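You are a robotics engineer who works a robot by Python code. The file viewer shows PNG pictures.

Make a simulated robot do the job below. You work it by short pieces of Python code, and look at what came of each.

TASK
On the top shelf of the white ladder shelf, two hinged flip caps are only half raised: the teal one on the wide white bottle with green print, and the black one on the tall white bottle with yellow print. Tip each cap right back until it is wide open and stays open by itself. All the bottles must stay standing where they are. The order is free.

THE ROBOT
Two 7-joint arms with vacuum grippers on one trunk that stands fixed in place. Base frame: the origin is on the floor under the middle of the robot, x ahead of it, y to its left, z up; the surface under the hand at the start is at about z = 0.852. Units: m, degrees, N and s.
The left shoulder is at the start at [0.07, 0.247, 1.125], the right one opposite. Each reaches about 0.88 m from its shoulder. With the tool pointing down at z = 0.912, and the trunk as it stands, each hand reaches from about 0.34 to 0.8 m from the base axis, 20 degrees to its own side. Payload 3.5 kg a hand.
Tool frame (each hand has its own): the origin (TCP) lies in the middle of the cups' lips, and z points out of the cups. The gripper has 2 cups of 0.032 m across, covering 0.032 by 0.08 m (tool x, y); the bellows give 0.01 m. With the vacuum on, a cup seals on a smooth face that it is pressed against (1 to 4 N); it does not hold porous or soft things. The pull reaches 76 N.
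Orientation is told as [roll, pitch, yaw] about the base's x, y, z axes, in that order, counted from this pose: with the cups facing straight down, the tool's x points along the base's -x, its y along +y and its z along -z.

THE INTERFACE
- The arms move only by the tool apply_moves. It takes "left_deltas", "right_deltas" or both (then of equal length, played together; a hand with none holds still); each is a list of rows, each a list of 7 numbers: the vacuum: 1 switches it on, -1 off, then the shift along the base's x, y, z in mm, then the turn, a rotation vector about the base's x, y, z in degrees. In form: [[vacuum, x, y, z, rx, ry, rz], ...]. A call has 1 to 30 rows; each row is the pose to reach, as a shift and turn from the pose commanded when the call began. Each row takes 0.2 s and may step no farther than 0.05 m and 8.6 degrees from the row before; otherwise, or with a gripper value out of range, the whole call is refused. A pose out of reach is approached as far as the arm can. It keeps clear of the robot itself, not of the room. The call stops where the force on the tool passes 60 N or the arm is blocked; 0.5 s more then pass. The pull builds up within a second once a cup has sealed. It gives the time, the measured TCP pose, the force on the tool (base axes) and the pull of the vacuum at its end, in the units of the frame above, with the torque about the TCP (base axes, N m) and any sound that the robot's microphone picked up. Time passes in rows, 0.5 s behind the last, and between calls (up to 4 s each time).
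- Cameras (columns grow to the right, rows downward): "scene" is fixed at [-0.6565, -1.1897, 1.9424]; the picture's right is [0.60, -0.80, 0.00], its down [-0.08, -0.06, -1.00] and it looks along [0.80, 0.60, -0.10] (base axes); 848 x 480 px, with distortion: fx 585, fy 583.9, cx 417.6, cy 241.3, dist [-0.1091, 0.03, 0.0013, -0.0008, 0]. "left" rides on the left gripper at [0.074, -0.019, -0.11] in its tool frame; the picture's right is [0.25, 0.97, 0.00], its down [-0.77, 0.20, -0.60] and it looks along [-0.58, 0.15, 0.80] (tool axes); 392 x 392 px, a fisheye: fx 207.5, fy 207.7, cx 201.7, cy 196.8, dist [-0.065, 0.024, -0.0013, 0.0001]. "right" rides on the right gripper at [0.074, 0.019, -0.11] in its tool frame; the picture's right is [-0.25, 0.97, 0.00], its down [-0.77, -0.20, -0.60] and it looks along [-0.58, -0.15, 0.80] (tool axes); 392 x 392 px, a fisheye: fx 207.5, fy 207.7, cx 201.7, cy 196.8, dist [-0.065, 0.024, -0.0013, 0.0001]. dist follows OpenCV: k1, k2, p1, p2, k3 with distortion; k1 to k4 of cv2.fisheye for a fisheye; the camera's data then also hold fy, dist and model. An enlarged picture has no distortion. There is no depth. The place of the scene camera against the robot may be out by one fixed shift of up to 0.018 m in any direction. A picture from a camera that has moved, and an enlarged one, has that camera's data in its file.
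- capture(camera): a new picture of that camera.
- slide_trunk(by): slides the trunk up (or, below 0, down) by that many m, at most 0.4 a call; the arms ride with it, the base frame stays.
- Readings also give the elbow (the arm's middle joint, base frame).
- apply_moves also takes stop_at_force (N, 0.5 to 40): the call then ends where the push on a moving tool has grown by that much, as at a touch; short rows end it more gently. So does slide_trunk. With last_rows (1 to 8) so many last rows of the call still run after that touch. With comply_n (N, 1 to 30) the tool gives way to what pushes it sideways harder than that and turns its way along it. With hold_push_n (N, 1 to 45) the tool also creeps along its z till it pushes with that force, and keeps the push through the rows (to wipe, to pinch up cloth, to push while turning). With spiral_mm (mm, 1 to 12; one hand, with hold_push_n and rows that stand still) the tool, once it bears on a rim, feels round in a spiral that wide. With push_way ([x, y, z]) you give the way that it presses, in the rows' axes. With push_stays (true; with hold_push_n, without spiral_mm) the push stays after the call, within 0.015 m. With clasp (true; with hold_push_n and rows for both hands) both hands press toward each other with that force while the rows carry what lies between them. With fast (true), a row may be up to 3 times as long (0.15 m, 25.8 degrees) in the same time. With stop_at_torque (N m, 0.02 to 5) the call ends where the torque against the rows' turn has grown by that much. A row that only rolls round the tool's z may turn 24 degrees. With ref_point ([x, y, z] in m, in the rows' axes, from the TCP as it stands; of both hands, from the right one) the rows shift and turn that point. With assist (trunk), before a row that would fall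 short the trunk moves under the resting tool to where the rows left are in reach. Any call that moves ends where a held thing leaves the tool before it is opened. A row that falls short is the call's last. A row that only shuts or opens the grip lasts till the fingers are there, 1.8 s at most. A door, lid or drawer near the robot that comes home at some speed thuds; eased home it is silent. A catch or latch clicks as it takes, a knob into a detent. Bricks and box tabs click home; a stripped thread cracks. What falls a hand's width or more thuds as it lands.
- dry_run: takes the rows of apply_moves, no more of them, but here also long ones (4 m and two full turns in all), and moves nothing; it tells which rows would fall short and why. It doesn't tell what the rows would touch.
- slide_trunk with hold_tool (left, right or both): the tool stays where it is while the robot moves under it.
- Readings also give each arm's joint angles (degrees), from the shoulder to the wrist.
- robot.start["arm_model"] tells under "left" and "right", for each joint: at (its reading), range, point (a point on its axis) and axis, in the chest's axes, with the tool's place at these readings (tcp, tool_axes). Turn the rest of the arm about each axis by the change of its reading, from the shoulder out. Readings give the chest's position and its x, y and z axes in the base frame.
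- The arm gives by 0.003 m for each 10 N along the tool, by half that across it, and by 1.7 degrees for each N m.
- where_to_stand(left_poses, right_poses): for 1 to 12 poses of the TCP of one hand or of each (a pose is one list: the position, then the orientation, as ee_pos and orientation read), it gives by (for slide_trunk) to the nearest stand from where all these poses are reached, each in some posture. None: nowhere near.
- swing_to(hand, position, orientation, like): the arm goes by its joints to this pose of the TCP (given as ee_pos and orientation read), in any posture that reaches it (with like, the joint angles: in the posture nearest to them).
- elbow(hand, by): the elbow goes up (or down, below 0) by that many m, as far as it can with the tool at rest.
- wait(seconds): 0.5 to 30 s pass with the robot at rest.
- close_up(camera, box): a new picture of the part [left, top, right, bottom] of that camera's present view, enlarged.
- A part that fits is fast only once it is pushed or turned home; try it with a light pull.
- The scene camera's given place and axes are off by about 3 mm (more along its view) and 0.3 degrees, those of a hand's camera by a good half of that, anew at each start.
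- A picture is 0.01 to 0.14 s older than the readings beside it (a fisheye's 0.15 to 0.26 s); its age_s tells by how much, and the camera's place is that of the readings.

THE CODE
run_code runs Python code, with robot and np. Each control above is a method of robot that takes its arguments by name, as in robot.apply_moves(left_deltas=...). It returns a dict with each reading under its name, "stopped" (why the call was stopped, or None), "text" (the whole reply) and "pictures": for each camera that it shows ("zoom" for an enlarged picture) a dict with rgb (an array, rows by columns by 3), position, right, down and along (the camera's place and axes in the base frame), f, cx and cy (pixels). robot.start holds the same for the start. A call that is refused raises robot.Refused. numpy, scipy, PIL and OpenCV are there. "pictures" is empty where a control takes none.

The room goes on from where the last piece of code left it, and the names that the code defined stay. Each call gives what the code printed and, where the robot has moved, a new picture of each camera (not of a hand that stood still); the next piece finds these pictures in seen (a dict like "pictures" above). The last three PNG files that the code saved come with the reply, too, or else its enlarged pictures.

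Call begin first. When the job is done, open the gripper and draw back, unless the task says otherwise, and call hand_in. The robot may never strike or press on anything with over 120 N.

Request:
begin()

```text
The code runs in /workdir/runs/start0.
clock: 0.0
left_ee_pos: [0.5545, 0.2462, 1.3081]
left_orientation: [0.1, 0.0, 0.1]
left_wrist_force: [0.9, -0.7, 0.1]
left_torque: [0.0, -0.09, 0.03]
left_pull: 0.1
left_joint angles: [157.4, -3.7, 1.6, 63.0, 33.8, -95.1, -30.7]
left_elbow: [0.2334, 0.2227, 1.4409]
right_ee_pos: [0.5548, -0.2479, 1.3087]
right_orientation: [0.0, -0.1, 0.0]
right_wrist_force: [-0.6, -0.1, 0.6]
right_torque: [0.02, -0.03, -0.02]
right_pull: 0.0
right_joint angles: [156.1, 5.1, -0.9, 61.0, -41.9, -96.4, 38.8]
right_elbow: [0.2443, -0.2774, 1.4403]
trunk travel left (down, up): [-0.621, 0.219]
chest position: [-0.0006, -0.0006, 1.1248]
chest axes: [[1.0, 0.0, -0.0002], [0.0, 1.0, 0.0], [0.0002, 0.0, 1.0]]
at 0 s; pictures: scene, right, left
```

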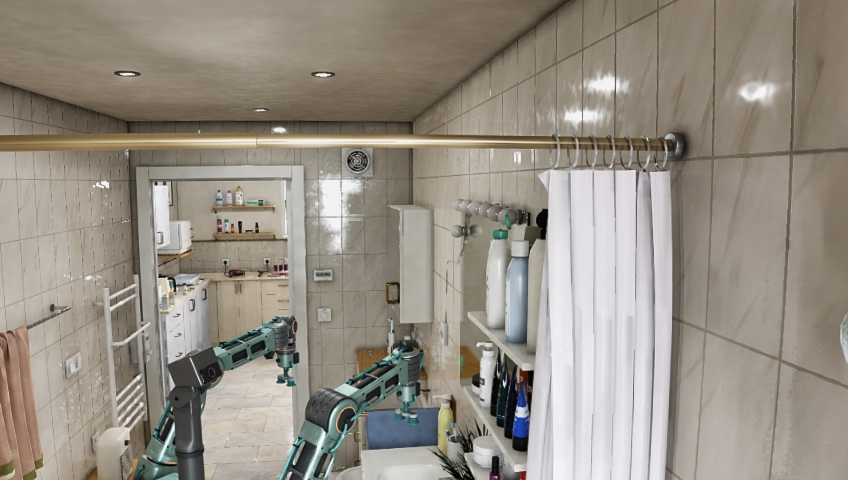

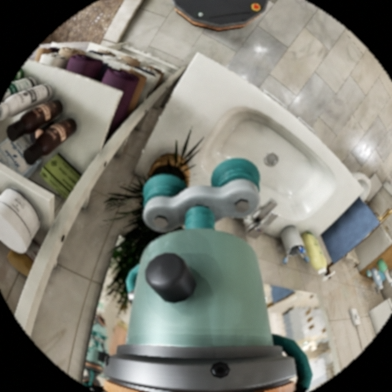

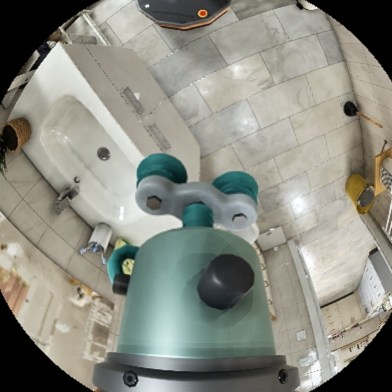

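```python
print(robot.start.keys())
for k,v in robot.start.items():
    if k not in('pictures','text'): print(k,v)
for k,p in robot.start['pictures'].items():
    print(k,{a:b for a,b in p.items() if a!='rgb'})
from PIL import Image
r=robot.close_up(camera='scene',box=[450,190,590,370])
z=r['pictures']['zoom'];print({a:b for a,b in z.items() if a!='rgb'},z['rgb'].shape)
Image.fromarray(z['rgb']).save('a.png')
r=robot.close_up(camera='scene',box=[480,200,560,260])
z2=r['pictures']['zoom'];print({a:b for a,b in z2.items() if a!='rgb'},z2['rgb'].shape)
Image.fromarray(z2['rgb']).save('b.png')
```

```text
dict_keys(['stopped', 'text', 'clock', 'left_ee_pos', 'left_orientation', 'left_wrist_force', 'left_torque', 'left_pull', 'left_joint angles', 'left_elbow', 'right_ee_pos', 'right_orientation', 'right_wrist_force', 'right_torque', 'right_pull', 'right_joint angles', 'right_elbow', 'trunk travel left (down, up)', 'chest position', 'chest axes', 'pictures', 'arm_model'])
stopped None
clock 0.0
left_ee_pos [0.5545, 0.2462, 1.3081]
left_orientation [0.1, 0.0, 0.1]
left_wrist_force [0.9, -0.7, 0.1]
left_torque [0.0, -0.09, 0.03]
left_pull 0.1
left_joint angles [157.4, -3.7, 1.6, 63.0, 33.8, -95.1, -30.7]
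left_elbow [0.2334, 0.2227, 1.4409]
right_ee_pos [0.5548, -0.2479, 1.3087]
right_orientation [0.0, -0.1, 0.0]
right_wrist_force [-0.6, -0.1, 0.6]
right_torque [0.02, -0.03, -0.02]
right_pull 0.0
right_joint angles [156.1, 5.1, -0.9, 61.0, -41.9, -96.4, 38.8]
right_elbow [0.2443, -0.2774, 1.4403]
trunk travel left (down, up) [-0.621, 0.219]
chest position [-0.0006, -0.0006, 1.1248]
chest axes [[1.0, 0.0, -0.0002], [0.0, 1.0, 0.0], [0.0002, 0.0, 1.0]]
arm_model {'left': {'at': [157.37, -3.72, 1.65, 63.03, 33.76, -95.06, -30.7], 'range': [[-66.0, 170.0], [-23.0, 147.0], [-147.0, 147.0], [2.0, 144.0], [-84.0, 84.0], [-115.0, 115.0], [-172.0, 172.0]], 'point': [[0.0698, 0.1742, 0.0001], [0.0698, 0.2467, 0.0001], [0.111, 0.2398, 0.0988], [0.2356, 0.2227, 0.3171], [0.4882, 0.2072, 0.3669], [0.5548, 0.2467, 0.3738], [0.5548, 0.2467, 0.3188]], 'axis': [[0.0, -1.0, 0.0], [-0.923, 0.0, 0.3847], [-0.3839, 0.0648, -0.9211], [0.0515, 0.9975, 0.0487], [-0.076, -0.0448, 0.9961], [0.5106, -0.8598, 0.0003], [-0.0001, 0.0003, 1.0]], 'slides': [False, False, False, False, False, False, False], 'tcp': [0.5548, 0.2467, 0.1838], 'tool_axes': [[-1.0, 0.0, -0.0001], [0.0, 1.0, -0.0003], [0.0001, -0.0003, -1.0]]}, 'right': {'at': [156.08, 5.06, -0.91, 61.04, -41.86, -96.44, 38.81], 'range': [[-66.0, 170.0], [-23.0, 147.0], [-147.0, 147.0], [2.0, 144.0], [-84.0, 84.0], [-115.0, 115.0], [-172.0, 172.0]], 'point': [[0.0698, -0.1742, 0.0001], [0.0698, -0.2467, 0.0001], [0.1131, -0.2561, 0.0977], [0.2425, -0.2787, 0.3127], [0.4944, -0.2953, 0.3654], [0.5546, -0.247, 0.3742], [0.5547, -0.247, 0.3192]], 'axis': [[0.0, -1.0, 0.0], [0.9141, 0.0, -0.4054], [0.4038, -0.0882, 0.9106], [0.0502, 0.996, 0.0742], [0.0889, 0.0696, -0.9936], [0.6264, -0.7795, 0.0015], [0.0015, -0.0007, -1.0]], 'slides': [False, False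, False, False, False, False, False], 'tcp': [0.5549, -0.2471, 0.1842], 'tool_axes': [[-1.0, 0.0004, -0.0015], [0.0004, 1.0, -0.0007], [0.0015, -0.0007, -1.0]]}}
scene {'position': array([-0.6565, -1.1897,  1.9424]), 'right': array([ 0.5985, -0.8011,  0.    ]), 'down': array([-0.0766, -0.0572, -0.9954]), 'along': array([ 0.7975,  0.5958, -0.0956]), 'f': 585.0, 'cx': 417.6, 'cy': 241.3, 'fy': 583.9, 'dist': array([-0.1091,  0.03  ,  0.0013, -0.0008,  0.    ]), 'model': 'radial', 'age_s': 0.088}
right {'position': array([ 0.4814, -0.2278,  1.419 ]), 'right': array([ 0.2527,  0.9675, -0.0019]), 'down': array([ 0.7709, -0.2002,  0.6047]), 'along': array([ 0.5847, -0.1543, -0.7965]), 'f': 207.5, 'cx': 201.7, 'cy': 196.8, 'fy': 207.7, 'dist': array([-0.065 ,  0.024 , -0.0013,  0.0001]), 'model': 'fisheye', 'age_s': 0.184}
left {'position': array([0.4835, 0.2282, 1.4187]), 'right': array([-2.530e-01,  9.675e-01,  6.000e-04]), 'down': array([0.7716, 0.2013, 0.6035]), 'along': array([ 0.5837,  0.1531, -0.7974]), 'f': 207.5, 'cx': 201.7, 'cy': 196.8, 'fy': 207.7, 'dist': array([-0.065 ,  0.024 , -0.0013,  0.0001]), 'model': 'fisheye', 'age_s': 0.24}
{'position': array([-0.6565, -1.1897,  1.9424]), 'right': array([ 0.5985, -0.8011,  0.    ]), 'down': array([-0.0766, -0.0572, -0.9954]), 'along': array([ 0.7975,  0.5958, -0.0956]), 'f': 1541.6, 'cx': 150.5, 'cy': 137.1, 'age_s': 0.088} (482, 848, 3)
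{'position': array([-0.6565, -1.1897,  1.9424]), 'right': array([ 0.5985, -0.8011,  0.    ]), 'down': array([-0.0766, -0.0572, -0.9954]), 'along': array([ 0.7975,  0.5958, -0.0956]), 'f': 4651.9, 'cx': -394.9, 'cy': 332.0, 'age_s': 0.088} (482, 848, 3)
at 0 s; pictures: a.png, b.png
```

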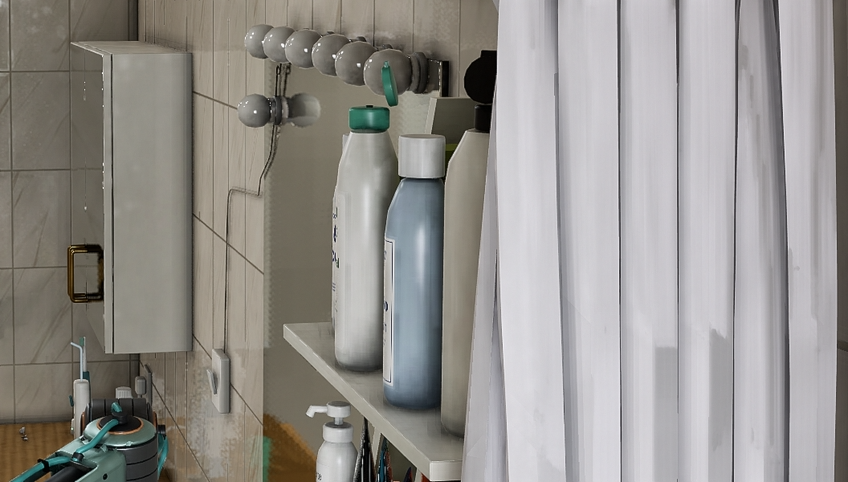

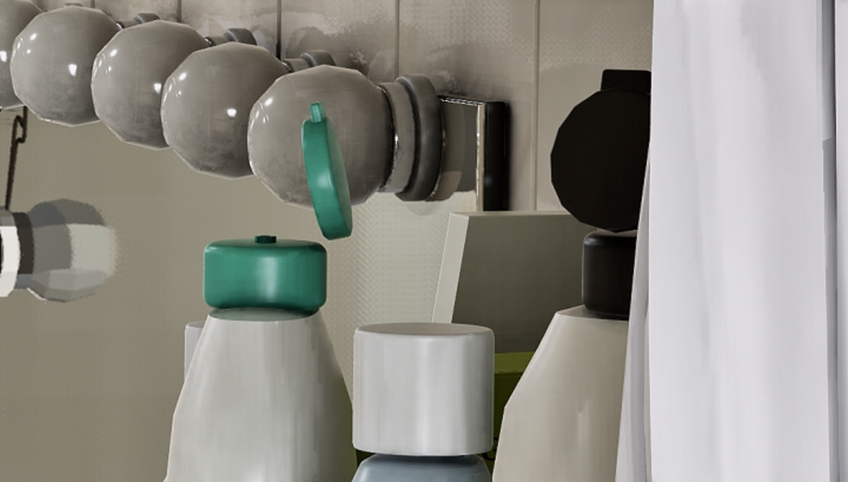

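```python
import cv2
from scipy.spatial.transform import Rotation as Rot
np.set_printoptions(precision=4,suppress=True)
def ray(p,u,v):
    f=p['f'];fy=p.get('fy',f);K=np.array([[f,0,p['cx']],[0,fy,p['cy']],[0,0,1]])
    m=p.get('model')
    pt=np.array([[[u,v]]],float)
    if m=='fisheye':
        x=(u-p['cx'])/f;y=(v-p['cy'])/fy;td=np.hypot(x,y);k=p['dist'];t=td
        for i in range(30): t=td/(1+k[0]*t**2+k[1]*t**4+k[2]*t**6+k[3]*t**8)
        d=np.array([np.sin(t)*x/td,np.sin(t)*y/td,np.cos(t)])
    elif m=='radial':
        x,y=cv2.undistortPoints(pt,K,np.array(p['dist']))[0,0];d=np.array([x,y,1])
    else: d=np.array([(u-p['cx'])/f,(v-p['cy'])/fy,1])
    w=d[0]*np.array(p['right'])+d[1]*np.array(p['down'])+d[2]*np.array(p['along'])
    return np.array(p['position']),w/np.linalg.norm(w)
def proj(p,X):
    X=np.atleast_2d(X)-np.array(p['position'])
    c=np.stack([X@p['right'],X@p['down'],X@p['along']],1)
    f=p['f'];fy=p.get('fy',f);m=p.get('model')
    if m=='fisheye':
        r=np.hypot(c[:,0],c[:,1]);t=np.arctan2(r,c[:,2]);k=p['dist']
        td=t*(1+k[0]*t**2+k[1]*t**4+k[2]*t**6+k[3]*t**8)
        x=td*c[:,0]/r;y=td*c[:,1]/r
    else:
        x=c[:,0]/c[:,2];y=c[:,1]/c[:,2]
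        if m=='radial':
            k1,k2,p1,p2,k3=p['dist'];r2=x*x+y*y;s=1+k1*r2+k2*r2**2+k3*r2**3
            x,y=x*s+2*p1*x*y+p2*(r2+2*x*x),y*s+p1*(r2+2*y*y)+2*p2*x*y
    return np.stack([f*x+p['cx'],fy*y+p['cy']],1)
def tri(*rays):
    A=np.zeros((3,3));b=np.zeros(3)
    for o,d in rays:
        M=np.eye(3)-np.outer(d,d);A+=M;b+=M@o
    X=np.linalg.solve(A,b)
    return X,[round(float(np.linalg.norm(np.cross(X-o,d))),4) for o,d in rays]
P0=robot.start['pictures']
print('jar',tri(ray(P0['scene'],485,446),ray(P0['right'],10,218)))
print('yellow bottle',tri(ray(P0['scene'],445,430),ray(P0['right'],315,252),ray(P0['left'],125,265)))
for t in (1.2,1.3,1.4,1.5,1.6):
    o,d=ray(z2,266,238);o2,d2=ray(z2,600,160);print(t,o+t*d,o2+t*d2, 123/4652*t)
Image.fromarray(P0['right']['rgb']).resize((980,980),Image.LANCZOS).save('a.png')
r=robot.close_up(camera='scene',box=[380,280,600,480]);z3=r['pictures']['zoom']
Image.fromarray(z3['rgb']).save('b.png')
```

```text
jar (array([ 0.5414, -0.502 ,  1.3001]), [0.0017, 0.0017])
yellow bottle (array([1.2542, 0.0912, 0.9469]), [0.0076, 0.0043, 0.0104])
1.2 [ 0.3936 -0.6158  1.8527] [ 0.4321 -0.6895  1.8735] 0.03172828890799656
1.3 [ 0.4811 -0.568   1.8453] [ 0.5228 -0.6478  1.8677] 0.034372312983662945
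1.4 [ 0.5686 -0.5202  1.8378] [ 0.6135 -0.6061  1.862 ] 0.03701633705932932
1.5 [ 0.6561 -0.4724  1.8303] [ 0.7042 -0.5644  1.8562] 0.0396603611349957
1.6 [ 0.7436 -0.4246  1.8229] [ 0.795  -0.5227  1.8505] 0.042304385210662085
at 0 s; pictures: a.png, b.png
```

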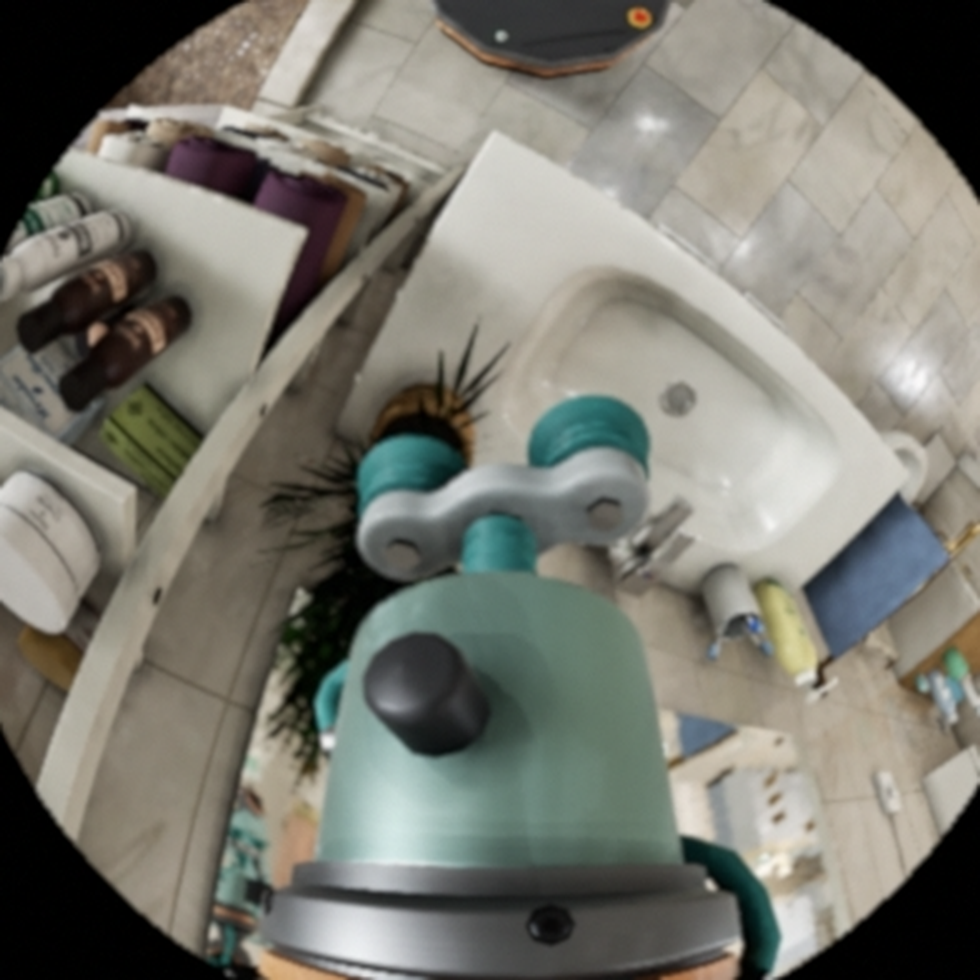

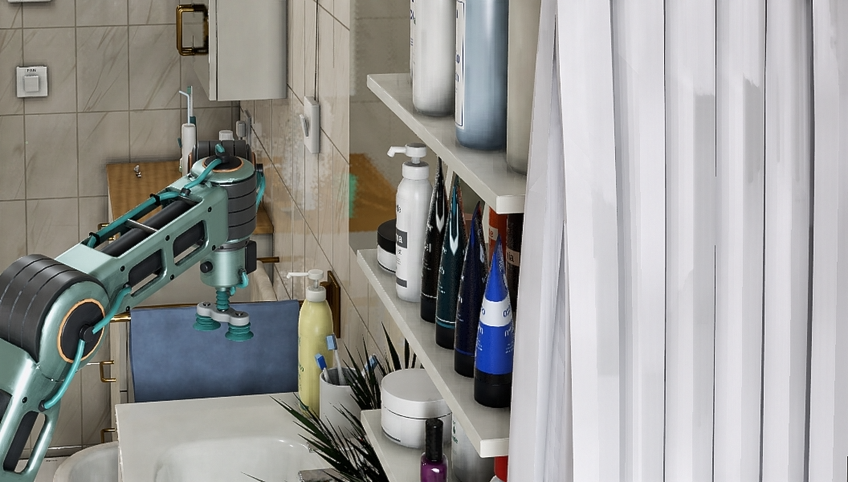

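```python
R0=np.diag([-1.,1,-1])
def ori2R(o): return Rot.from_euler('xyz',o,degrees=True).as_matrix()@R0
def R2ori(R): return Rot.from_matrix(R@R0.T).as_euler('xyz',degrees=True)
def show(r,h='right'):
    print('stopped',r['stopped'],'t',r.get('clock'))
    for k in ('ee_pos','orientation','wrist_force','torque','joint angles','elbow'): print(' ',k,r.get(h+'_'+k))
    print('  chest',r.get('chest position'))
r=robot.slide_trunk(by=0.21);show(r)
for pos,o in [([0.40,-0.38,1.80],[0,-70,-38]),([0.40,-0.38,1.90],[0,-60,-38]),([0.55,-0.53,1.87],[0,-80,-38]),([0.55,-0.53,1.87],[0,-60,-38]),([0.44,-0.68,1.88],[0,-80,-38])]:
    print(pos,o,robot.where_to_stand(right_poses=[pos+o])['text'])
```

```text
stopped None t 3.1
  ee_pos [0.5551, -0.2474, 1.5172]
  orientation [0.0, 0.0, 0.0]
  wrist_force [-0.5, 0.0, 0.0]
  torque [0.0, 0.01, 0.01]
  joint angles [156.1, 5.2, -0.7, 60.9, -41.8, -96.7, 38.8]
  elbow [0.2432, -0.2771, 1.6463]
  chest [-0.0002, -0.0013, 1.3334]
[0.4, -0.38, 1.8] [0, -70, -38] by: -0.1
[0.4, -0.38, 1.9] [0, -60, -38] by: None
[0.55, -0.53, 1.87] [0, -80, -38] by: None
[0.55, -0.53, 1.87] [0, -60, -38] by: None
[0.44, -0.68, 1.88] [0, -80, -38] by: None
at 3 s; pictures: scene, right, left
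```

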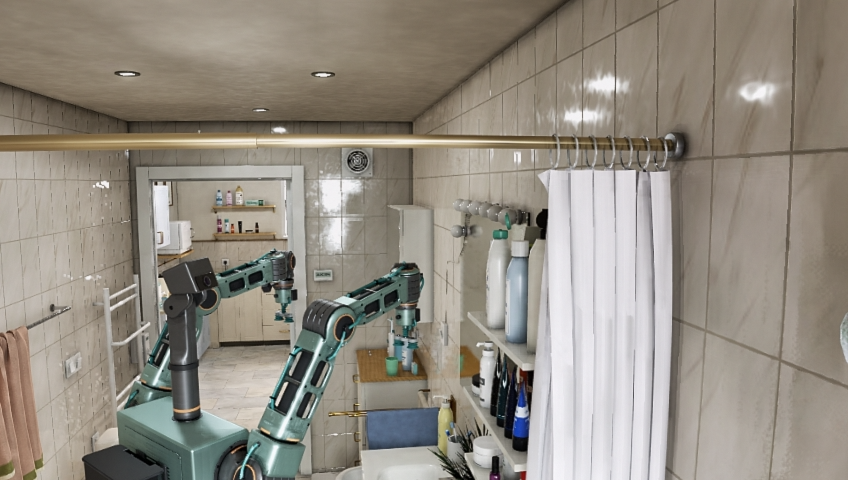

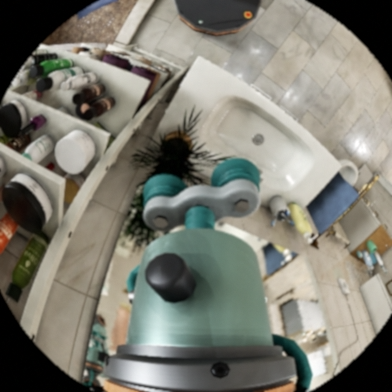

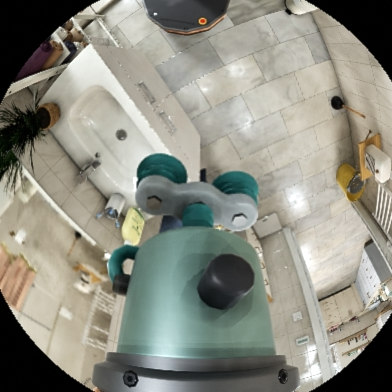

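```python
from scipy.optimize import least_squares
AM=robot.start['arm_model']
def fk(q,h='right',chest=np.array([0,0,1.3334]),pts=False):
    m=AM[h];R=np.eye(3);t=np.zeros(3);P=[]
    for i in range(7):
        a=np.array(m['axis'][i]);a=a/np.linalg.norm(a);p=np.array(m['point'][i])
        P.append(R@p+t+chest)
        Ri=Rot.from_rotvec(a*np.radians(q[i]-m['at'][i])).as_matrix()
        t=t+R@(p-Ri@p);R=R@Ri
    pos=R@np.array(m['tcp'])+t+chest;Rt=R@np.array(m['tool_axes']).T
    return (pos,Rt,np.array(P)) if pts else (pos,Rt)
def ik(pos,R,h='right',q0=None,n=12,chest=np.array([0,0,1.3434])):
    m=AM[h];lo,hi=np.array(m['range']).T;out=[];rng=np.random.default_rng(0)
    for k in range(n):
        s=np.clip(q0,lo+1.1,hi-1.1) if (q0 is not None and k==0) else rng.uniform(lo+2,hi-2)
        def f(q):
            p,Rt=fk(q,h,chest);return np.r_[(p-pos)*1000,np.degrees(Rot.from_matrix(Rt@R.T).as_rotvec())*3,(q-s)*0.002]
        r_=least_squares(f,s,bounds=(lo+1,hi-1),max_nfev=60)
        out.append((round(float(np.linalg.norm(r_.fun[:6])),1),r_.x.round(0)))
    return sorted(out,key=lambda a:a[0])
print(fk(r['right_joint angles']))
for pos in ([0.55,-0.53,1.86],[0.44,-0.68,1.88]):
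  for pitch in (-80,-90,-100,-110,-120):
    o=[0,pitch,-38]
    print(pos,o,ik(np.array(pos),ori2R(o),n=3)[0],robot.where_to_stand(right_poses=[pos+o])['text'])
```

```text
(array([ 0.5545, -0.2473,  1.5187]), array([[-1.    , -0.0009,  0.001 ],
       [-0.0009,  1.    ,  0.0001],
       [-0.001 ,  0.0001, -1.    ]]))
[0.55, -0.53, 1.86] [0, -80, -38] (0.0, array([ 138.,   27.,  146.,   33.,   41.,   82., -135.])) by: None
[0.55, -0.53, 1.86] [0, -90, -38] (0.0, array([ 137.,    1., -146.,   36.,  -67.,   26.,   91.])) by: 0.0
[0.55, -0.53, 1.86] [0, -100, -38] (0.0, array([ 128.,   -3., -146.,   56.,  -58.,   31.,   87.])) by: 0.0
[0.55, -0.53, 1.86] [0, -110, -38] (0.0, array([ 121.,   -6., -143.,   68.,  -45.,   35.,   89.])) by: 0.0
[0.55, -0.53, 1.86] [0, -120, -38] (0.0, array([ 121.,  -13., -127.,   76.,  -26.,   33.,   84.])) by: 0.0
[0.44, -0.68, 1.88] [0, -80, -38] (0.0, array([ 154.,   33.,  145.,   13.,   20.,   73., -171.])) by: None
[0.44, -0.68, 1.88] [0, -90, -38] (0.0, array([ 145.,   42.,  146.,   35.,   42.,   70., -148.])) by: None
[0.44, -0.68, 1.88] [0, -100, -38] (0.0, array([ 141.,   15., -146.,   44.,  -56.,   40.,   81.])) by: 0.0
[0.44, -0.68, 1.88] [0, -110, -38] (0.0, array([ 131.,   13., -146.,   59.,  -43.,   49.,   89.])) by: 0.0
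[0.44, -0.68, 1.88] [0, -120, -38] (0.0, array([ 123.,   13., -142.,   68.,  -22.,   52.,  102.])) by: 0.0
at 3 s; pictures: scene
```

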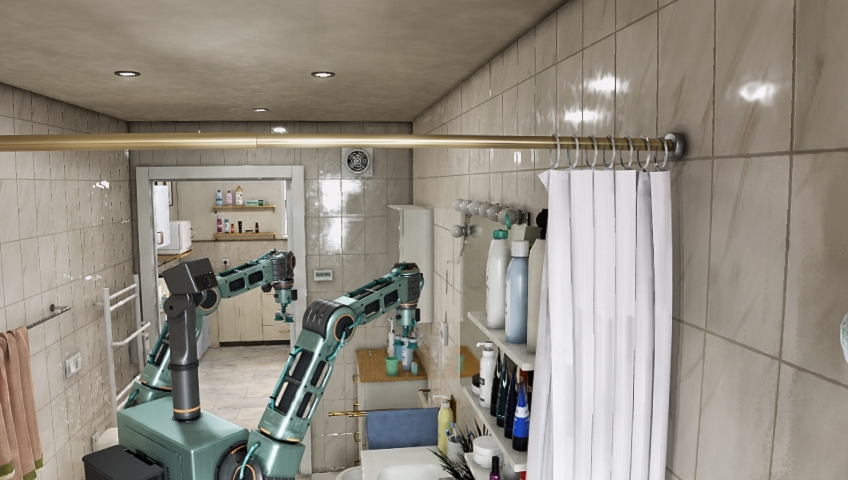

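```python
LAST=r
def cur(h='right'): return np.array(LAST[h+'_ee_pos']),ori2R(LAST[h+'_orientation'])
def rows_to(pos,R=None,h='right',mm=30,deg=6,vac=-1):
    p0,Rc=cur(h)
    if R is None:R=Rc
    d=(np.array(pos)-p0)*1000;rv=np.degrees(Rot.from_matrix(R@Rc.T).as_rotvec())
    n=int(max(1,np.ceil(np.linalg.norm(d)/mm),np.ceil(np.linalg.norm(rv)/deg)))
    return [[vac]+[float(x) for x in np.r_[d,rv]*(i+1)/n] for i in range(n)]
def goto(pos,R=None,h='right',mm=30,deg=6,quiet=False,**kw):
    global LAST
    while True:
        rows=rows_to(pos,R,h,mm,deg)
        LAST=robot.apply_moves(**{h+'_deltas':rows[:30]},**kw)
        if len(rows)<=30 or LAST['stopped']:break
    if not quiet: show(LAST,h)
    return LAST
def dry(pos,R=None,h='right',mm=45,deg=8):
    print(robot.dry_run(**{h+'_deltas':rows_to(pos,R,h,mm,deg)[:30]})['text'])
nW=np.array([0.78,-0.625,0]);nW/=np.linalg.norm(nW);uW=np.array([-nW[1],nW[0],0])
dry([0.50,-0.30,1.72],ori2R([0,-80,-30]))
dry([0.42,-0.38,1.85],ori2R([0,-100,-45]))
dry([0.42,-0.38,1.85],ori2R([0,-90,-45]))
```

```text
right hand would fall short: row 7, 8, 9, 10, 11 (row 7: joint 1, 5 at its end (1 is at the shoulder); short by 0.015 m and 5.0 degrees; the last pose is in reach with the trunk moved by -0.15 m; with assist the robot looks for a place from which the rows are in reach)
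right hand would fall short: row 5, 6, 7, 8, 9, 10, 11, 12, 13, 14 (row 5: the arm would meet the robot's body; short by 0.005 m and 2.0 degrees; the last pose is in reach with the trunk moved by -0.05 m; with assist the robot looks for a place from which the rows are in reach)
right hand would fall short: row 6, 7, 8, 9, 10, 11, 12, 13 (row 6: the arm would meet the robot's body; short by 0.018 m and 5.0 degrees; the last pose is in reach with the trunk moved by -0.1 m; with assist the robot looks for a place from which the rows are in reach)
at 3 s; pictures: scene
```

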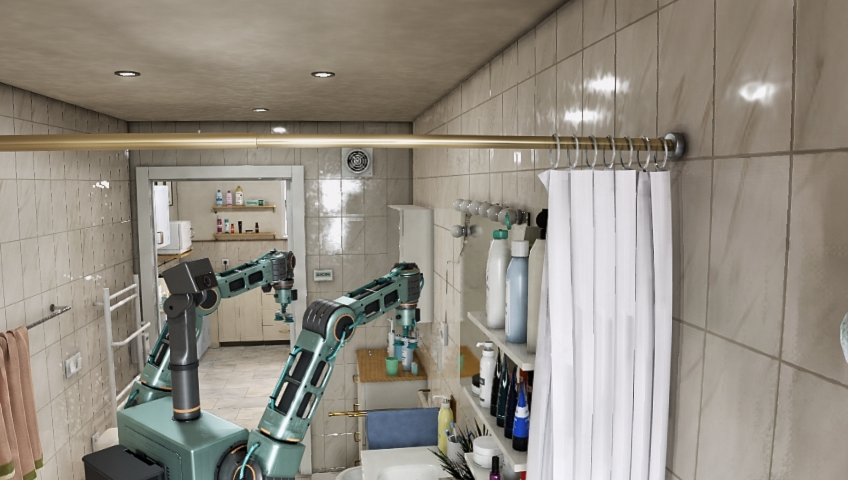

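```python
def ikq3(pos,R,q3,h='right',chest=np.array([0,0,1.3434]),starts=None):
    m=AM[h];lo,hi=np.array(m['range']).T;idx=[0,1,3,4,5,6];best=None
    for s in (starts or [[150,10,50,0,0,0],[120,20,60,0,40,90],[120,20,60,0,40,-90],[140,20,40,0,-40,0]]):
        def f(x):
            q=np.insert(x,2,q3);p,Rt=fk(q,h,chest);return np.r_[(p-pos)*1000,np.degrees(Rot.from_matrix(Rt@R.T).as_rotvec())*3]
        r_=least_squares(f,s,bounds=(lo[idx]+.5,hi[idx]-.5),max_nfev=30)
        e=np.linalg.norm(r_.fun)
        if best is None or e<best[0]:best=(e,np.insert(r_.x,2,q3))
        if e<0.1:break
    return best
for pos,o in [([0.42,-0.38,1.85],[0,-100,-45]),([0.55,-0.53,1.86],[0,-95,-38]),([0.44,-0.68,1.88],[0,-100,-45])]:
    print(pos,o)
    for q3 in range(-140,141,28):
        e,q=ikq3(np.array(pos),ori2R(o),q3)
        P=fk(q,chest=np.array([0,0,1.3434]),pts=True)[2]
        print('  ',round(e,1),q.round(0),'elbow',P[3].round(2),'n,u',(P[3]@nW).round(2),(P[3]@uW).round(2))
```

```text
[0.42, -0.38, 1.85] [0, -100, -45]
   37.4 [ 142.  -22. -140.   67.  -82.    9.   65.] elbow [ 0.26 -0.13  1.62] n,u 0.28 0.06
   59.9 [ 157.  -22. -112.   54.  -75.  -16.   67.] elbow [ 0.19 -0.14  1.66] n,u 0.24 0.01
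   69.0 [168. -22. -84.  57. -58. -34.  54.] elbow [ 0.14 -0.14  1.68] n,u 0.2 -0.02
   78.3 [164.   2. -56.   3. -83. -82.  94.] elbow [ 0.18 -0.28  1.68] n,u 0.32 -0.11
   74.2 [154.  -9. -28.   3.  83. -65. -57.] elbow [ 0.25 -0.21  1.65] n,u 0.33 -0.01
   74.1 [169. -10.   0.  34.  78. -34. -40.] elbow [ 0.16 -0.18  1.68] n,u 0.24 -0.04
   70.8 [169.  -2.  28.  32.  83.  -6. -47.] elbow [ 0.16 -0.22  1.69] n,u 0.26 -0.07
   65.3 [ 161.   39.   56.   98.  -72.  114. -171.] elbow [ 0.18 -0.45  1.62] n,u 0.42 -0.24
   24.6 [148.  39.  84.  88. -74. 114. 162.] elbow [ 0.23 -0.45  1.59] n,u 0.46 -0.2
   3.4 [135.  38. 112.  90. -45. 114. 171.] elbow [ 0.27 -0.44  1.57] n,u 0.49 -0.17
   0.0 [ 123.   33.  140.   93.    3.  112. -159.] elbow [ 0.32 -0.42  1.53] n,u 0.51 -0.13
[0.55, -0.53, 1.86] [0, -95, -38]
   0.0 [ 134.   -3. -140.   48.  -62.   24.   84.] elbow [ 0.31 -0.25  1.61] n,u 0.4 0.0
   0.0 [ 143.   -9. -112.   53.  -53.    5.   65.] elbow [ 0.28 -0.22  1.64] n,u 0.35 0.0
   0.0 [154. -11. -84.  58. -37.  -8.  45.] elbow [ 0.23 -0.21  1.66] n,u 0.31 -0.02
   0.0 [165.  -8. -56.  62. -15. -16.  23.] elbow [ 0.18 -0.22  1.68] n,u 0.28 -0.06
   14.0 [169.   1. -28.  56.  14. -21.  -1.] elbow [ 0.16 -0.27  1.69] n,u 0.29 -0.11
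   17.0 [169.  11.   0.  48.  39. -16. -28.] elbow [ 0.16 -0.32  1.68] n,u 0.33 -0.14
   6.9 [169.  22.  28.  49.  53.   2. -47.] elbow [ 0.16 -0.37  1.67] n,u 0.35 -0.19
   0.0 [165.  31.  56.  49.  61.  21. -64.] elbow [ 0.17 -0.41  1.65] n,u 0.39 -0.21
   0.0 [155.  36.  84.  47.  65.  39. -79.] elbow [ 0.2  -0.43  1.62] n,u 0.43 -0.21
   0.0 [144.  38. 112.  48.  62.  57. -95.] elbow [ 0.23 -0.44  1.59] n,u 0.46 -0.2
   0.0 [ 131.   37.  140.   55.   48.   74. -121.] elbow [ 0.28 -0.45  1.55] n,u 0.5 -0.17
[0.44, -0.68, 1.88] [0, -100, -45]
   0.0 [ 141.   11. -140.   46.  -55.   28.   77.] elbow [ 0.27 -0.33  1.63] n,u 0.42 -0.09
   0.0 [ 151.    5. -112.   50.  -47.    9.   55.] elbow [ 0.23 -0.31  1.66] n,u 0.37 -0.09
   0.0 [162.   3. -84.  55. -32.  -5.  31.] elbow [ 0.18 -0.3   1.68] n,u 0.33 -0.12
   19.2 [169.   7. -56.  52.  -7. -16.   8.] elbow [ 0.15 -0.32  1.69] n,u 0.32 -0.15
   35.2 [169.  17. -28.  34.  19. -30. -21.] elbow [ 0.16 -0.37  1.67] n,u 0.35 -0.19
   29.9 [169.  23.   0.  27.  41. -23. -50.] elbow [ 0.16 -0.39  1.66] n,u 0.37 -0.2
   23.3 [169.  29.  28.  25.  52.  -5. -71.] elbow [ 0.16 -0.4   1.65] n,u 0.37 -0.22
   15.4 [169.  38.  56.  33.  55.  19. -87.] elbow [ 0.14 -0.45  1.63] n,u 0.39 -0.26
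   0.0 [ 164.   49.   84.   46.   55.   39. -100.] elbow [ 0.15 -0.5   1.59] n,u 0.42 -0.3
   0.0 [ 151.   51.  112.   48.   51.   53. -117.] elbow [ 0.18 -0.51  1.57] n,u 0.46 -0.28
   0.0 [ 137.   50.  140.   53.   38.   66. -140.] elbow [ 0.22 -0.51  1.54] n,u 0.49 -0.26
at 3 s; pictures: none, as the robot has not moved
```

```python
LAST=robot.wait(seconds=0.5)
tgt=[0.68,-0.17,1.66];Rt=ori2R([0,-80,0])
dry(tgt,Rt)
```

```text
every row is in reach
at 4 s; pictures: scene
```

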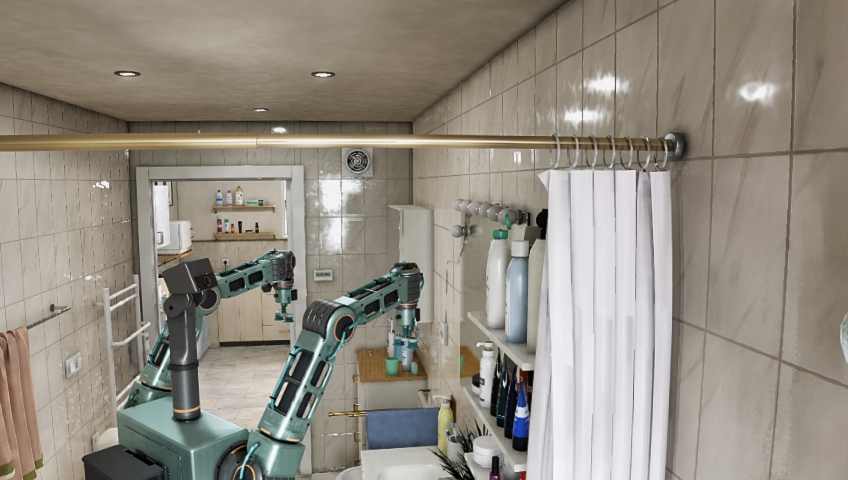

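```python
goto(tgt,Rt);
```

```text
stopped None t 8.5
  ee_pos [0.6801, -0.1698, 1.6609]
  orientation [-0.4, -80.1, 0.1]
  wrist_force [-0.3, -0.4, -0.1]
  torque [0.0, 0.01, 0.01]
  joint angles [158.7, 15.9, 47.6, 78.9, 43.8, 3.0, -23.9]
  elbow [0.2178, -0.3203, 1.6546]
  chest [0.0006, 0.0, 1.335]
at 8 s; pictures: scene, right
```

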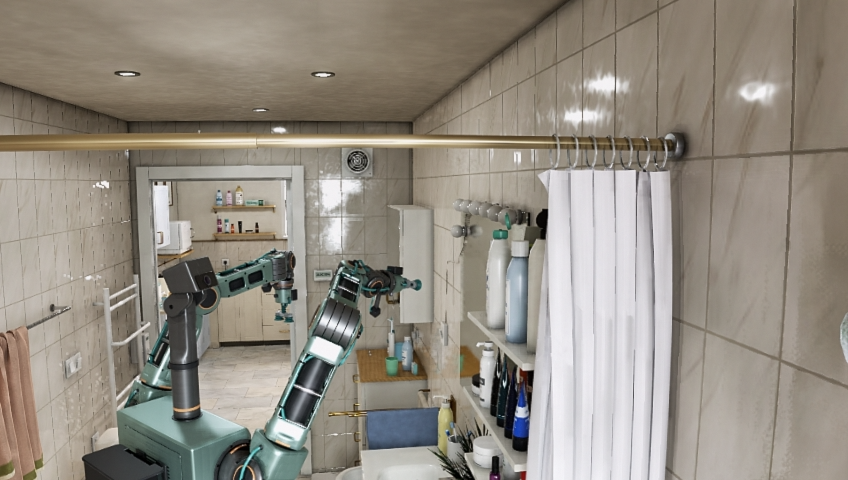

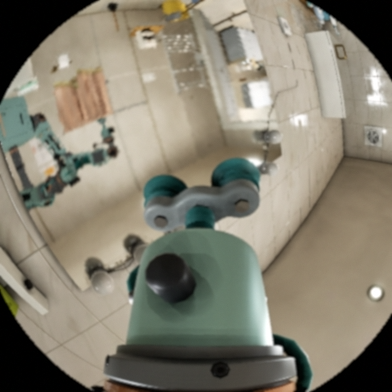

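```python
LAST=robot.elbow(hand='right',by=-0.12);show(LAST)
for pos,o in [([0.50,-0.37,1.82],[0,-100,-45]),([0.45,-0.42,1.85],[0,-110,-50]),([0.42,-0.45,1.88],[0,-115,-50])]:
    print(pos,o);dry(pos,ori2R(o))
```

```text
stopped None t 10.4
  ee_pos [0.6808, -0.1702, 1.6603]
  orientation [0.1, -79.7, 0.0]
  wrist_force [-0.9, -0.4, 0.6]
  torque [0.03, 0.0, 0.03]
  joint angles [123.3, 21.7, 119.7, 69.1, 79.1, 42.0, -58.4]
  elbow [0.3461, -0.354, 1.5338]
  chest [0.0017, -0.0002, 1.3347]
[0.5, -0.37, 1.82] [0, -100, -45]
right hand would fall short: row 7 (row 7: joint 1, 5 at its end (1 is at the shoulder); short by 0.024 m and 4.0 degrees; another posture of the arm reaches the last pose; with assist the robot looks for a place from which the rows are in reach)
[0.45, -0.42, 1.85] [0, -110, -50]
right hand would fall short: row 8, 9 (row 8: joint 1, 5 at its end (1 is at the shoulder); short by 0.04 m and 6.0 degrees; another posture of the arm reaches the last pose; with assist the robot looks for a place from which the rows are in reach)
[0.42, -0.45, 1.88] [0, -115, -50]
every row is in reach
at 10 s; pictures: scene
```

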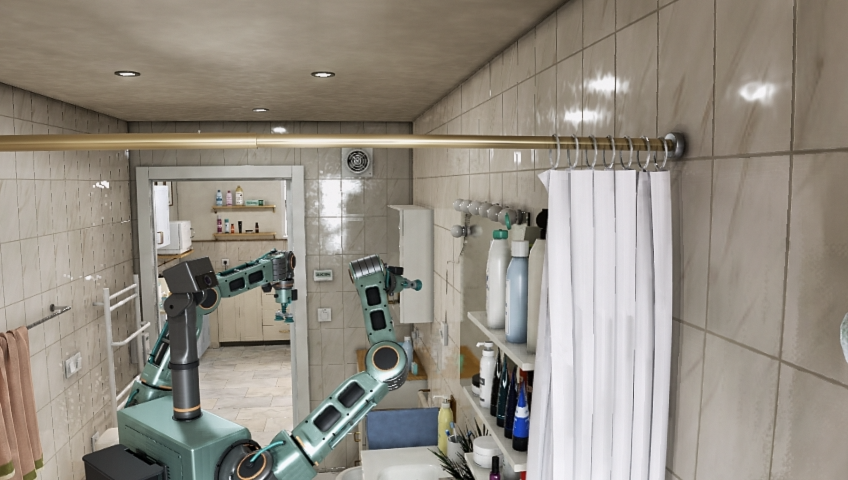

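```python
Rt=ori2R([0,-120,-48]);tgt=[0.41,-0.43,1.88]
dry(tgt,Rt,mm=25,deg=5)
```

```text
every row is in reach
at 10 s; pictures: scene
```

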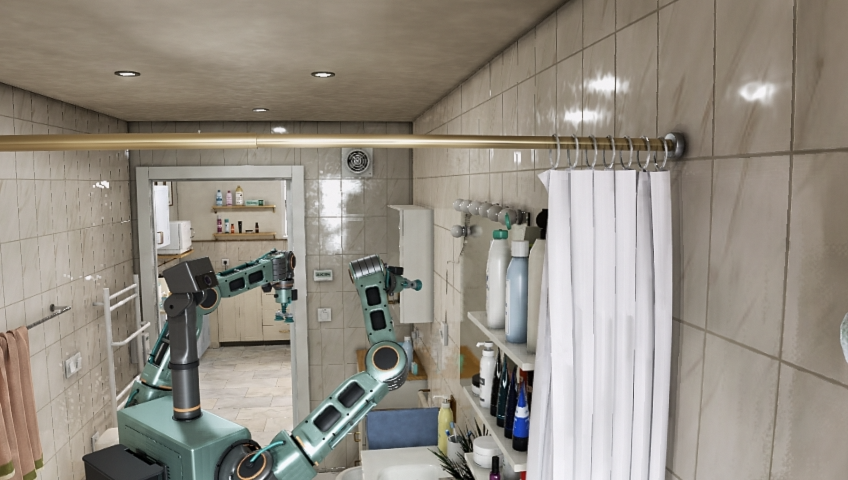

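```python
p0,Rc=cur();rv=Rot.from_matrix(Rt@Rc.T).as_rotvec()
goto((p0+np.array(tgt))/2,Rot.from_rotvec(rv/2).as_matrix()@Rc,mm=25,deg=5);
```

```text
stopped None t 12.7
  ee_pos [0.5448, -0.3014, 1.7684]
  orientation [-157.5, -79.0, 133.5]
  wrist_force [0.6, 0.5, 0.3]
  torque [-0.02, 0.02, -0.02]
  joint angles [157.9, 32.4, 79.5, 87.7, 82.3, 39.1, -35.3]
  elbow [0.1922, -0.411, 1.6296]
  chest [0.0014, -0.0002, 1.3347]
at 13 s; pictures: scene, right
```

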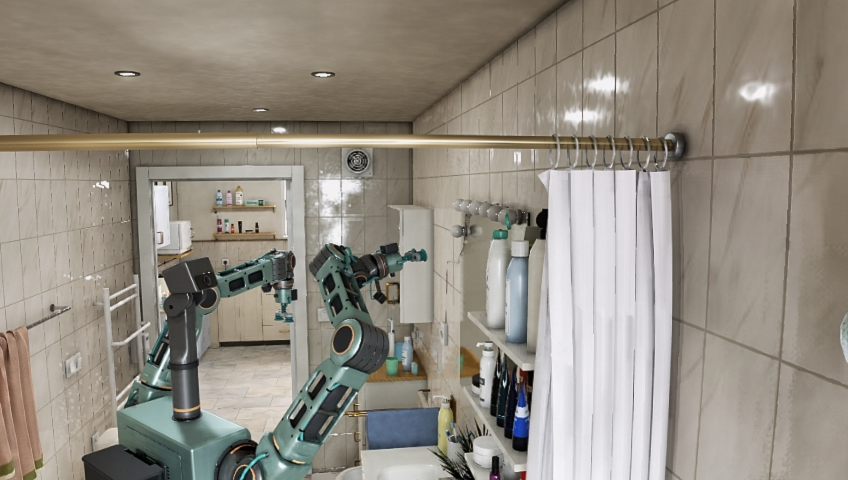

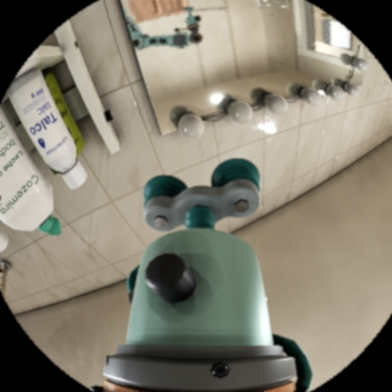

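```python
V1=seen['right']
print(tri(ray(V1,48,226),ray(z2,266,275)))
rr=robot.close_up(camera='right',box=[10,185,90,265]);Z1=rr['pictures']['zoom']
Image.fromarray(Z1['rgb']).save('a.png')
goto(tgt,Rt,mm=25,deg=5);
```

```text
(array([ 0.4871, -0.5611,  1.8402]), [0.0067, 0.0067])
stopped None t 15.1
  ee_pos [0.4125, -0.4283, 1.8805]
  orientation [-179.9, -59.9, 132.0]
  wrist_force [-0.4, 0.1, 0.4]
  torque [-0.02, -0.04, -0.02]
  joint angles [169.5, 40.6, 76.4, 85.8, 80.6, 60.1, -51.6]
  elbow [0.1306, -0.4557, 1.6203]
  chest [-0.0, -0.0007, 1.3345]
at 15 s; pictures: scene, right, a.png
```

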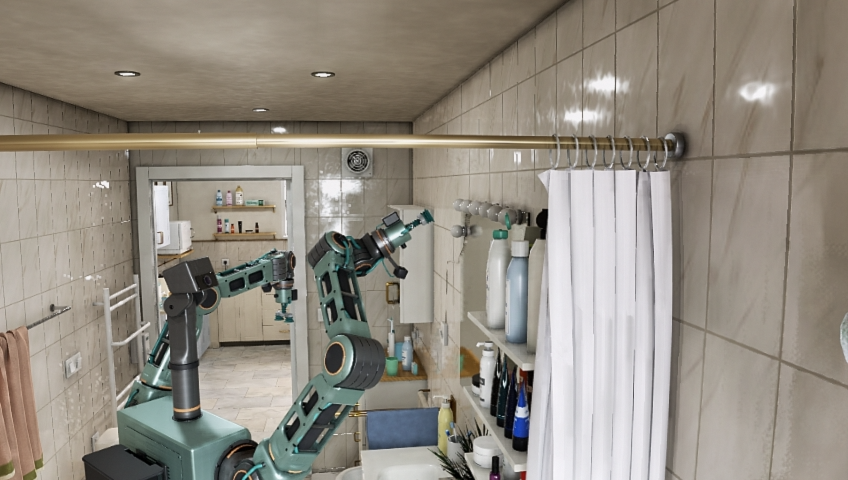

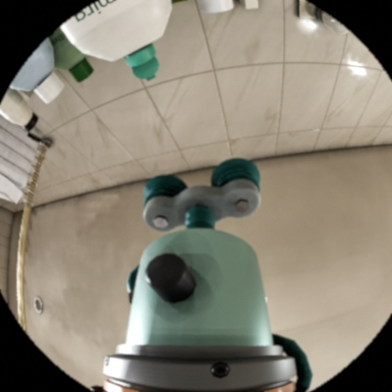

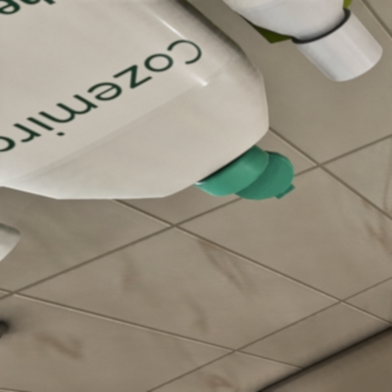

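```python
V2=seen['right']
def zoom(cam,box,name=None,scale=2):
    z=robot.close_up(camera=cam,box=[int(round(b)) for b in box])['pictures']['zoom']
    if name:
        im=Image.fromarray(z['rgb'])
        if cam!='scene': im=im.resize((im.width*scale,im.height*scale),Image.BICUBIC)
        im.save(name)
    return z
Z2t=zoom('right',[112,30,178,96],'a.png')
Z2b=zoom('right',[0,85,70,155],'b.png')
Z2w=zoom('right',[0,0,180,180],'c.png')
for z_ in (Z2t,Z2b,Z2w):print({a:b for a,b in z_.items() if a!='rgb'},z_['rgb'].shape)
```

```text
{'position': array([ 0.3853, -0.3717,  1.7635]), 'right': array([0.6315, 0.7443, 0.2173]), 'down': array([-0.7595,  0.5373,  0.3666]), 'along': array([ 0.1561, -0.3966,  0.9047]), 'f': 566.7, 'cx': 419.6, 'cy': 697.5, 'age_s': 0.198} (392, 392, 3)
{'position': array([ 0.3853, -0.3717,  1.7635]), 'right': array([0.6315, 0.7443, 0.2173]), 'down': array([-0.7595,  0.5373,  0.3666]), 'along': array([ 0.1561, -0.3966,  0.9047]), 'f': 206.5, 'cx': 442.5, 'cy': 442.5, 'age_s': 0.198} (392, 392, 3)
{'position': array([ 0.3853, -0.3717,  1.7635]), 'right': array([0.6315, 0.7443, 0.2173]), 'down': array([-0.7595,  0.5373,  0.3666]), 'along': array([ 0.1561, -0.3966,  0.9047]), 'f': 190.0, 'cx': 407.3, 'cy': 407.3, 'age_s': 0.198} (392, 392, 3)
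at 15 s; pictures: a.png, b.png, c.png
```

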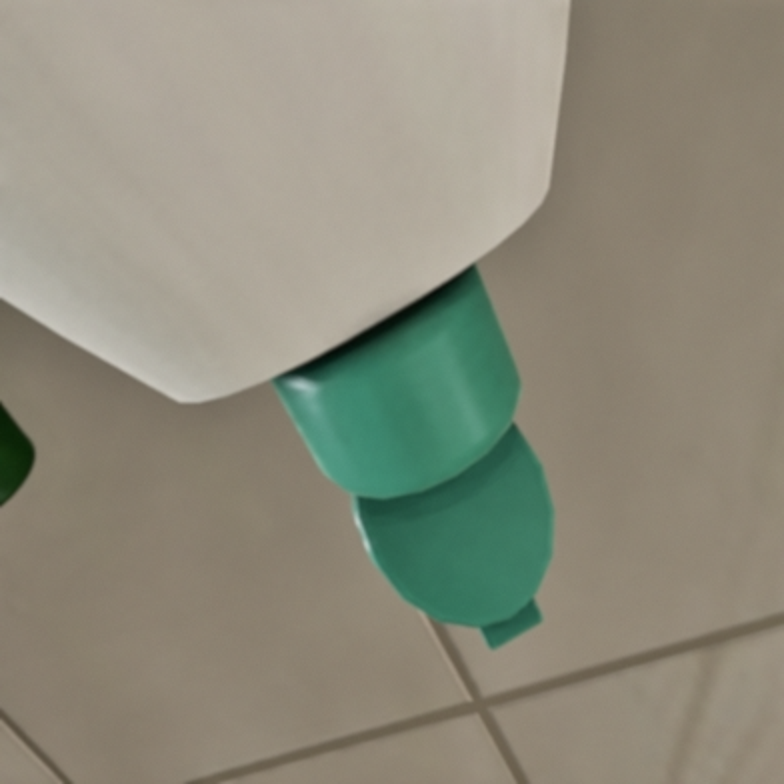

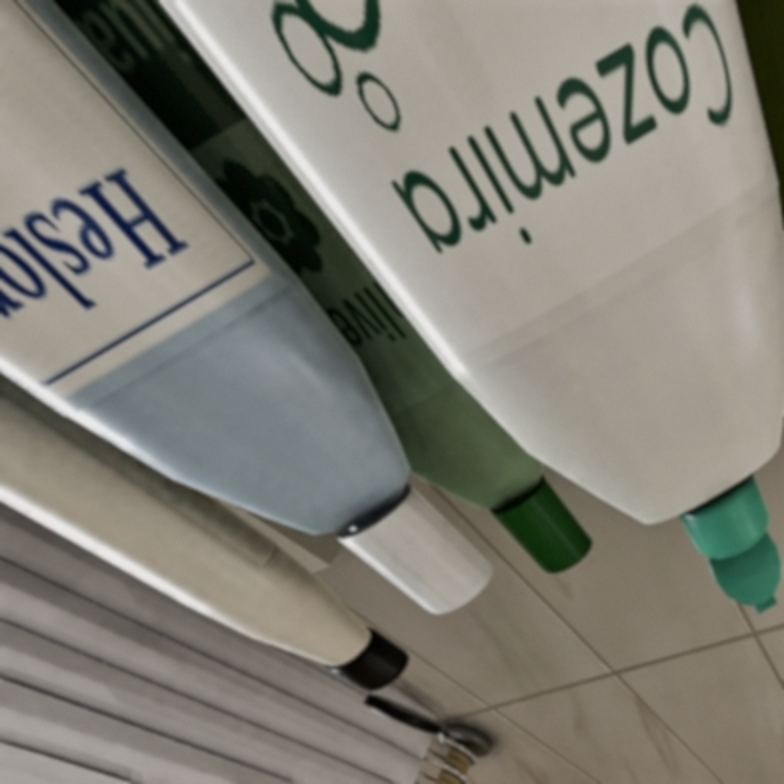

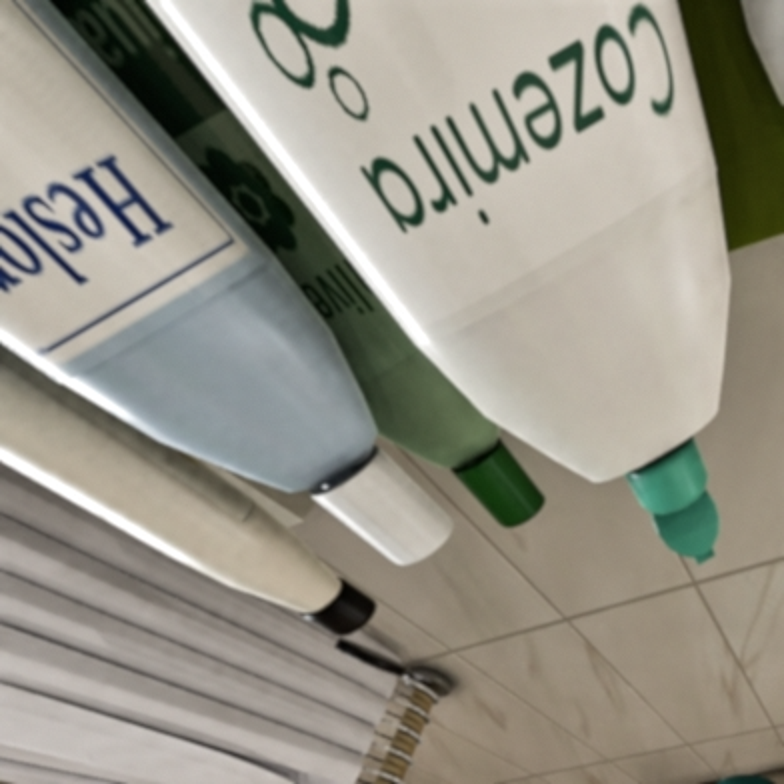

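```python
def nu(X): return np.array([X@nW,X@uW,X[2]])
def T(name,*rs):
    X,e=tri(*rs);print(name,X,'nu',nu(X),e);return X
T('teal tab',ray(Z2t,517/2,634/2),ray(Z1,286,191))
T('teal tab',ray(Z2t,517/2,634/2),ray(Z1,286,191),ray(z2,317,104))
T('black cap',ray(Z2w,342/2,605/2),ray(z2,640,276))
T('black tab',ray(Z2w,408/2,674/2),ray(z2,628,70))
T('blue cap',ray(Z2w,385/2,507/2),ray(z2,424,390))
T('rod flange',ray(Z2w,428/2,682/2),ray(P0['scene'],675,146))
zs=zoom('scene',[520,200,560,245],'a.png')
zs2=zoom('scene',[485,205,525,245],'b.png')
```

```text
teal tab [ 0.4944 -0.5902  1.8956] nu [ 0.7548 -0.1514  1.8956] [0.0021, 0.0021]
teal tab [ 0.4906 -0.5771  1.8855] nu [ 0.7437 -0.1436  1.8855] [0.0048, 0.0024, 0.0034]
black cap [ 0.3375 -0.7421  1.8576] nu [ 0.7274 -0.3681  1.8576] [0.0046, 0.0046]
black tab [ 0.3219 -0.745   1.9039] nu [ 0.7171 -0.3801  1.9039] [0.0033, 0.0033]
blue cap [ 0.395  -0.6594  1.821 ] nu [ 0.7206 -0.2675  1.821 ] [0.0047, 0.0047]
rod flange [ 0.2867 -0.975   2.0087] nu [ 0.8334 -0.5816  2.0087] [0.0044, 0.0044]
at 15 s; pictures: a.png, b.png
```

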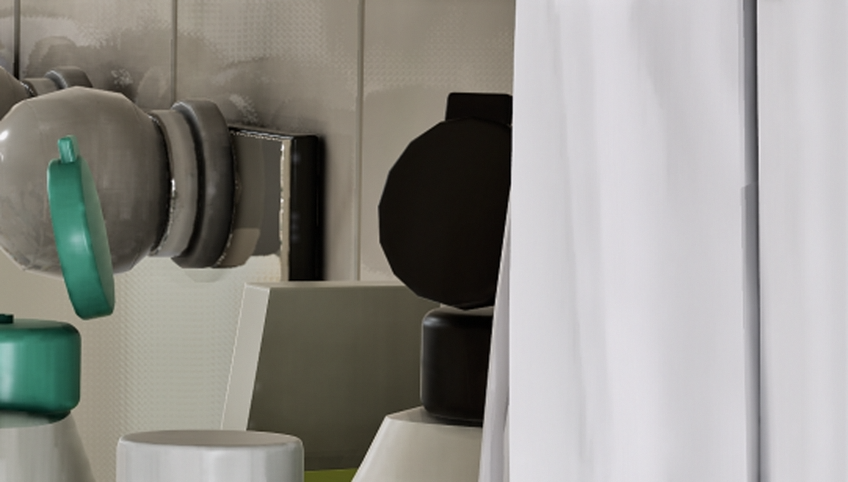

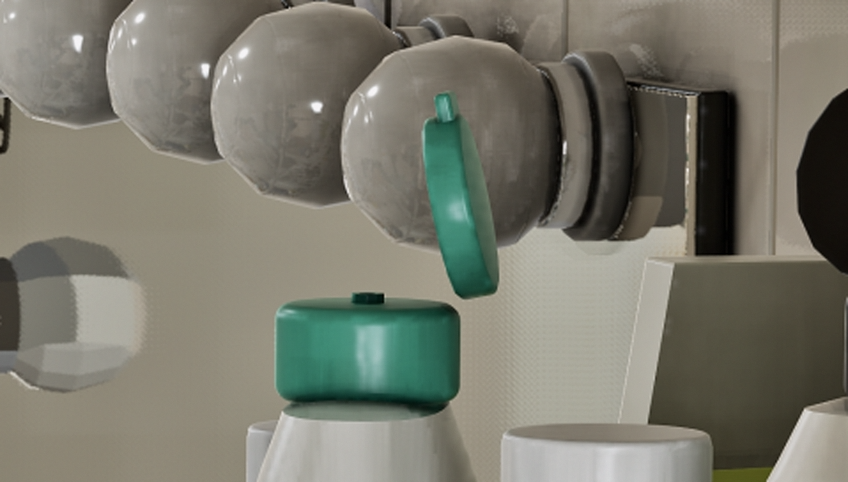

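```python
nW=np.array([1,-1,0])/2**.5;uW=np.array([1,1,0])/2**.5;zW=np.array([0,0,1.])
def W(n,u,z): return n*nW+u*uW+z*zW
zg=zoom('scene',[350,195,445,285],'a.png')
zl=zoom('scene',[255,270,320,330],'b.png')
from PIL import ImageDraw
def overlay(z,pts,name,scale=1,col='red',r=2):
    im=Image.fromarray(z['rgb']);im=im.resize((im.width*scale,im.height*scale),Image.BICUBIC);d=ImageDraw.Draw(im)
    for x,y in proj(z,np.array(pts)):
        x=(x+.5)*scale-.5;y=(y+.5)*scale-.5;d.ellipse([x-r,y-r,x+r,y+r],fill=col)
    im.save(name)
p,R=cur()
overlay(zg,[p-R[:,2]*k*0.02 for k in range(11)]+[p+R[:,0]*0.02*k-R[:,2]*0.08 for k in range(-4,5)]+[p+R[:,1]*0.024,p-R[:,1]*0.024,seen['right']['position']],'a.png')
p,R=cur('left')
overlay(zl,[p-R[:,2]*k*0.02 for k in range(11)]+[p+R[:,1]*0.024,p-R[:,1]*0.024],'b.png')
```

```text
at 15 s; pictures: a.png, b.png
```

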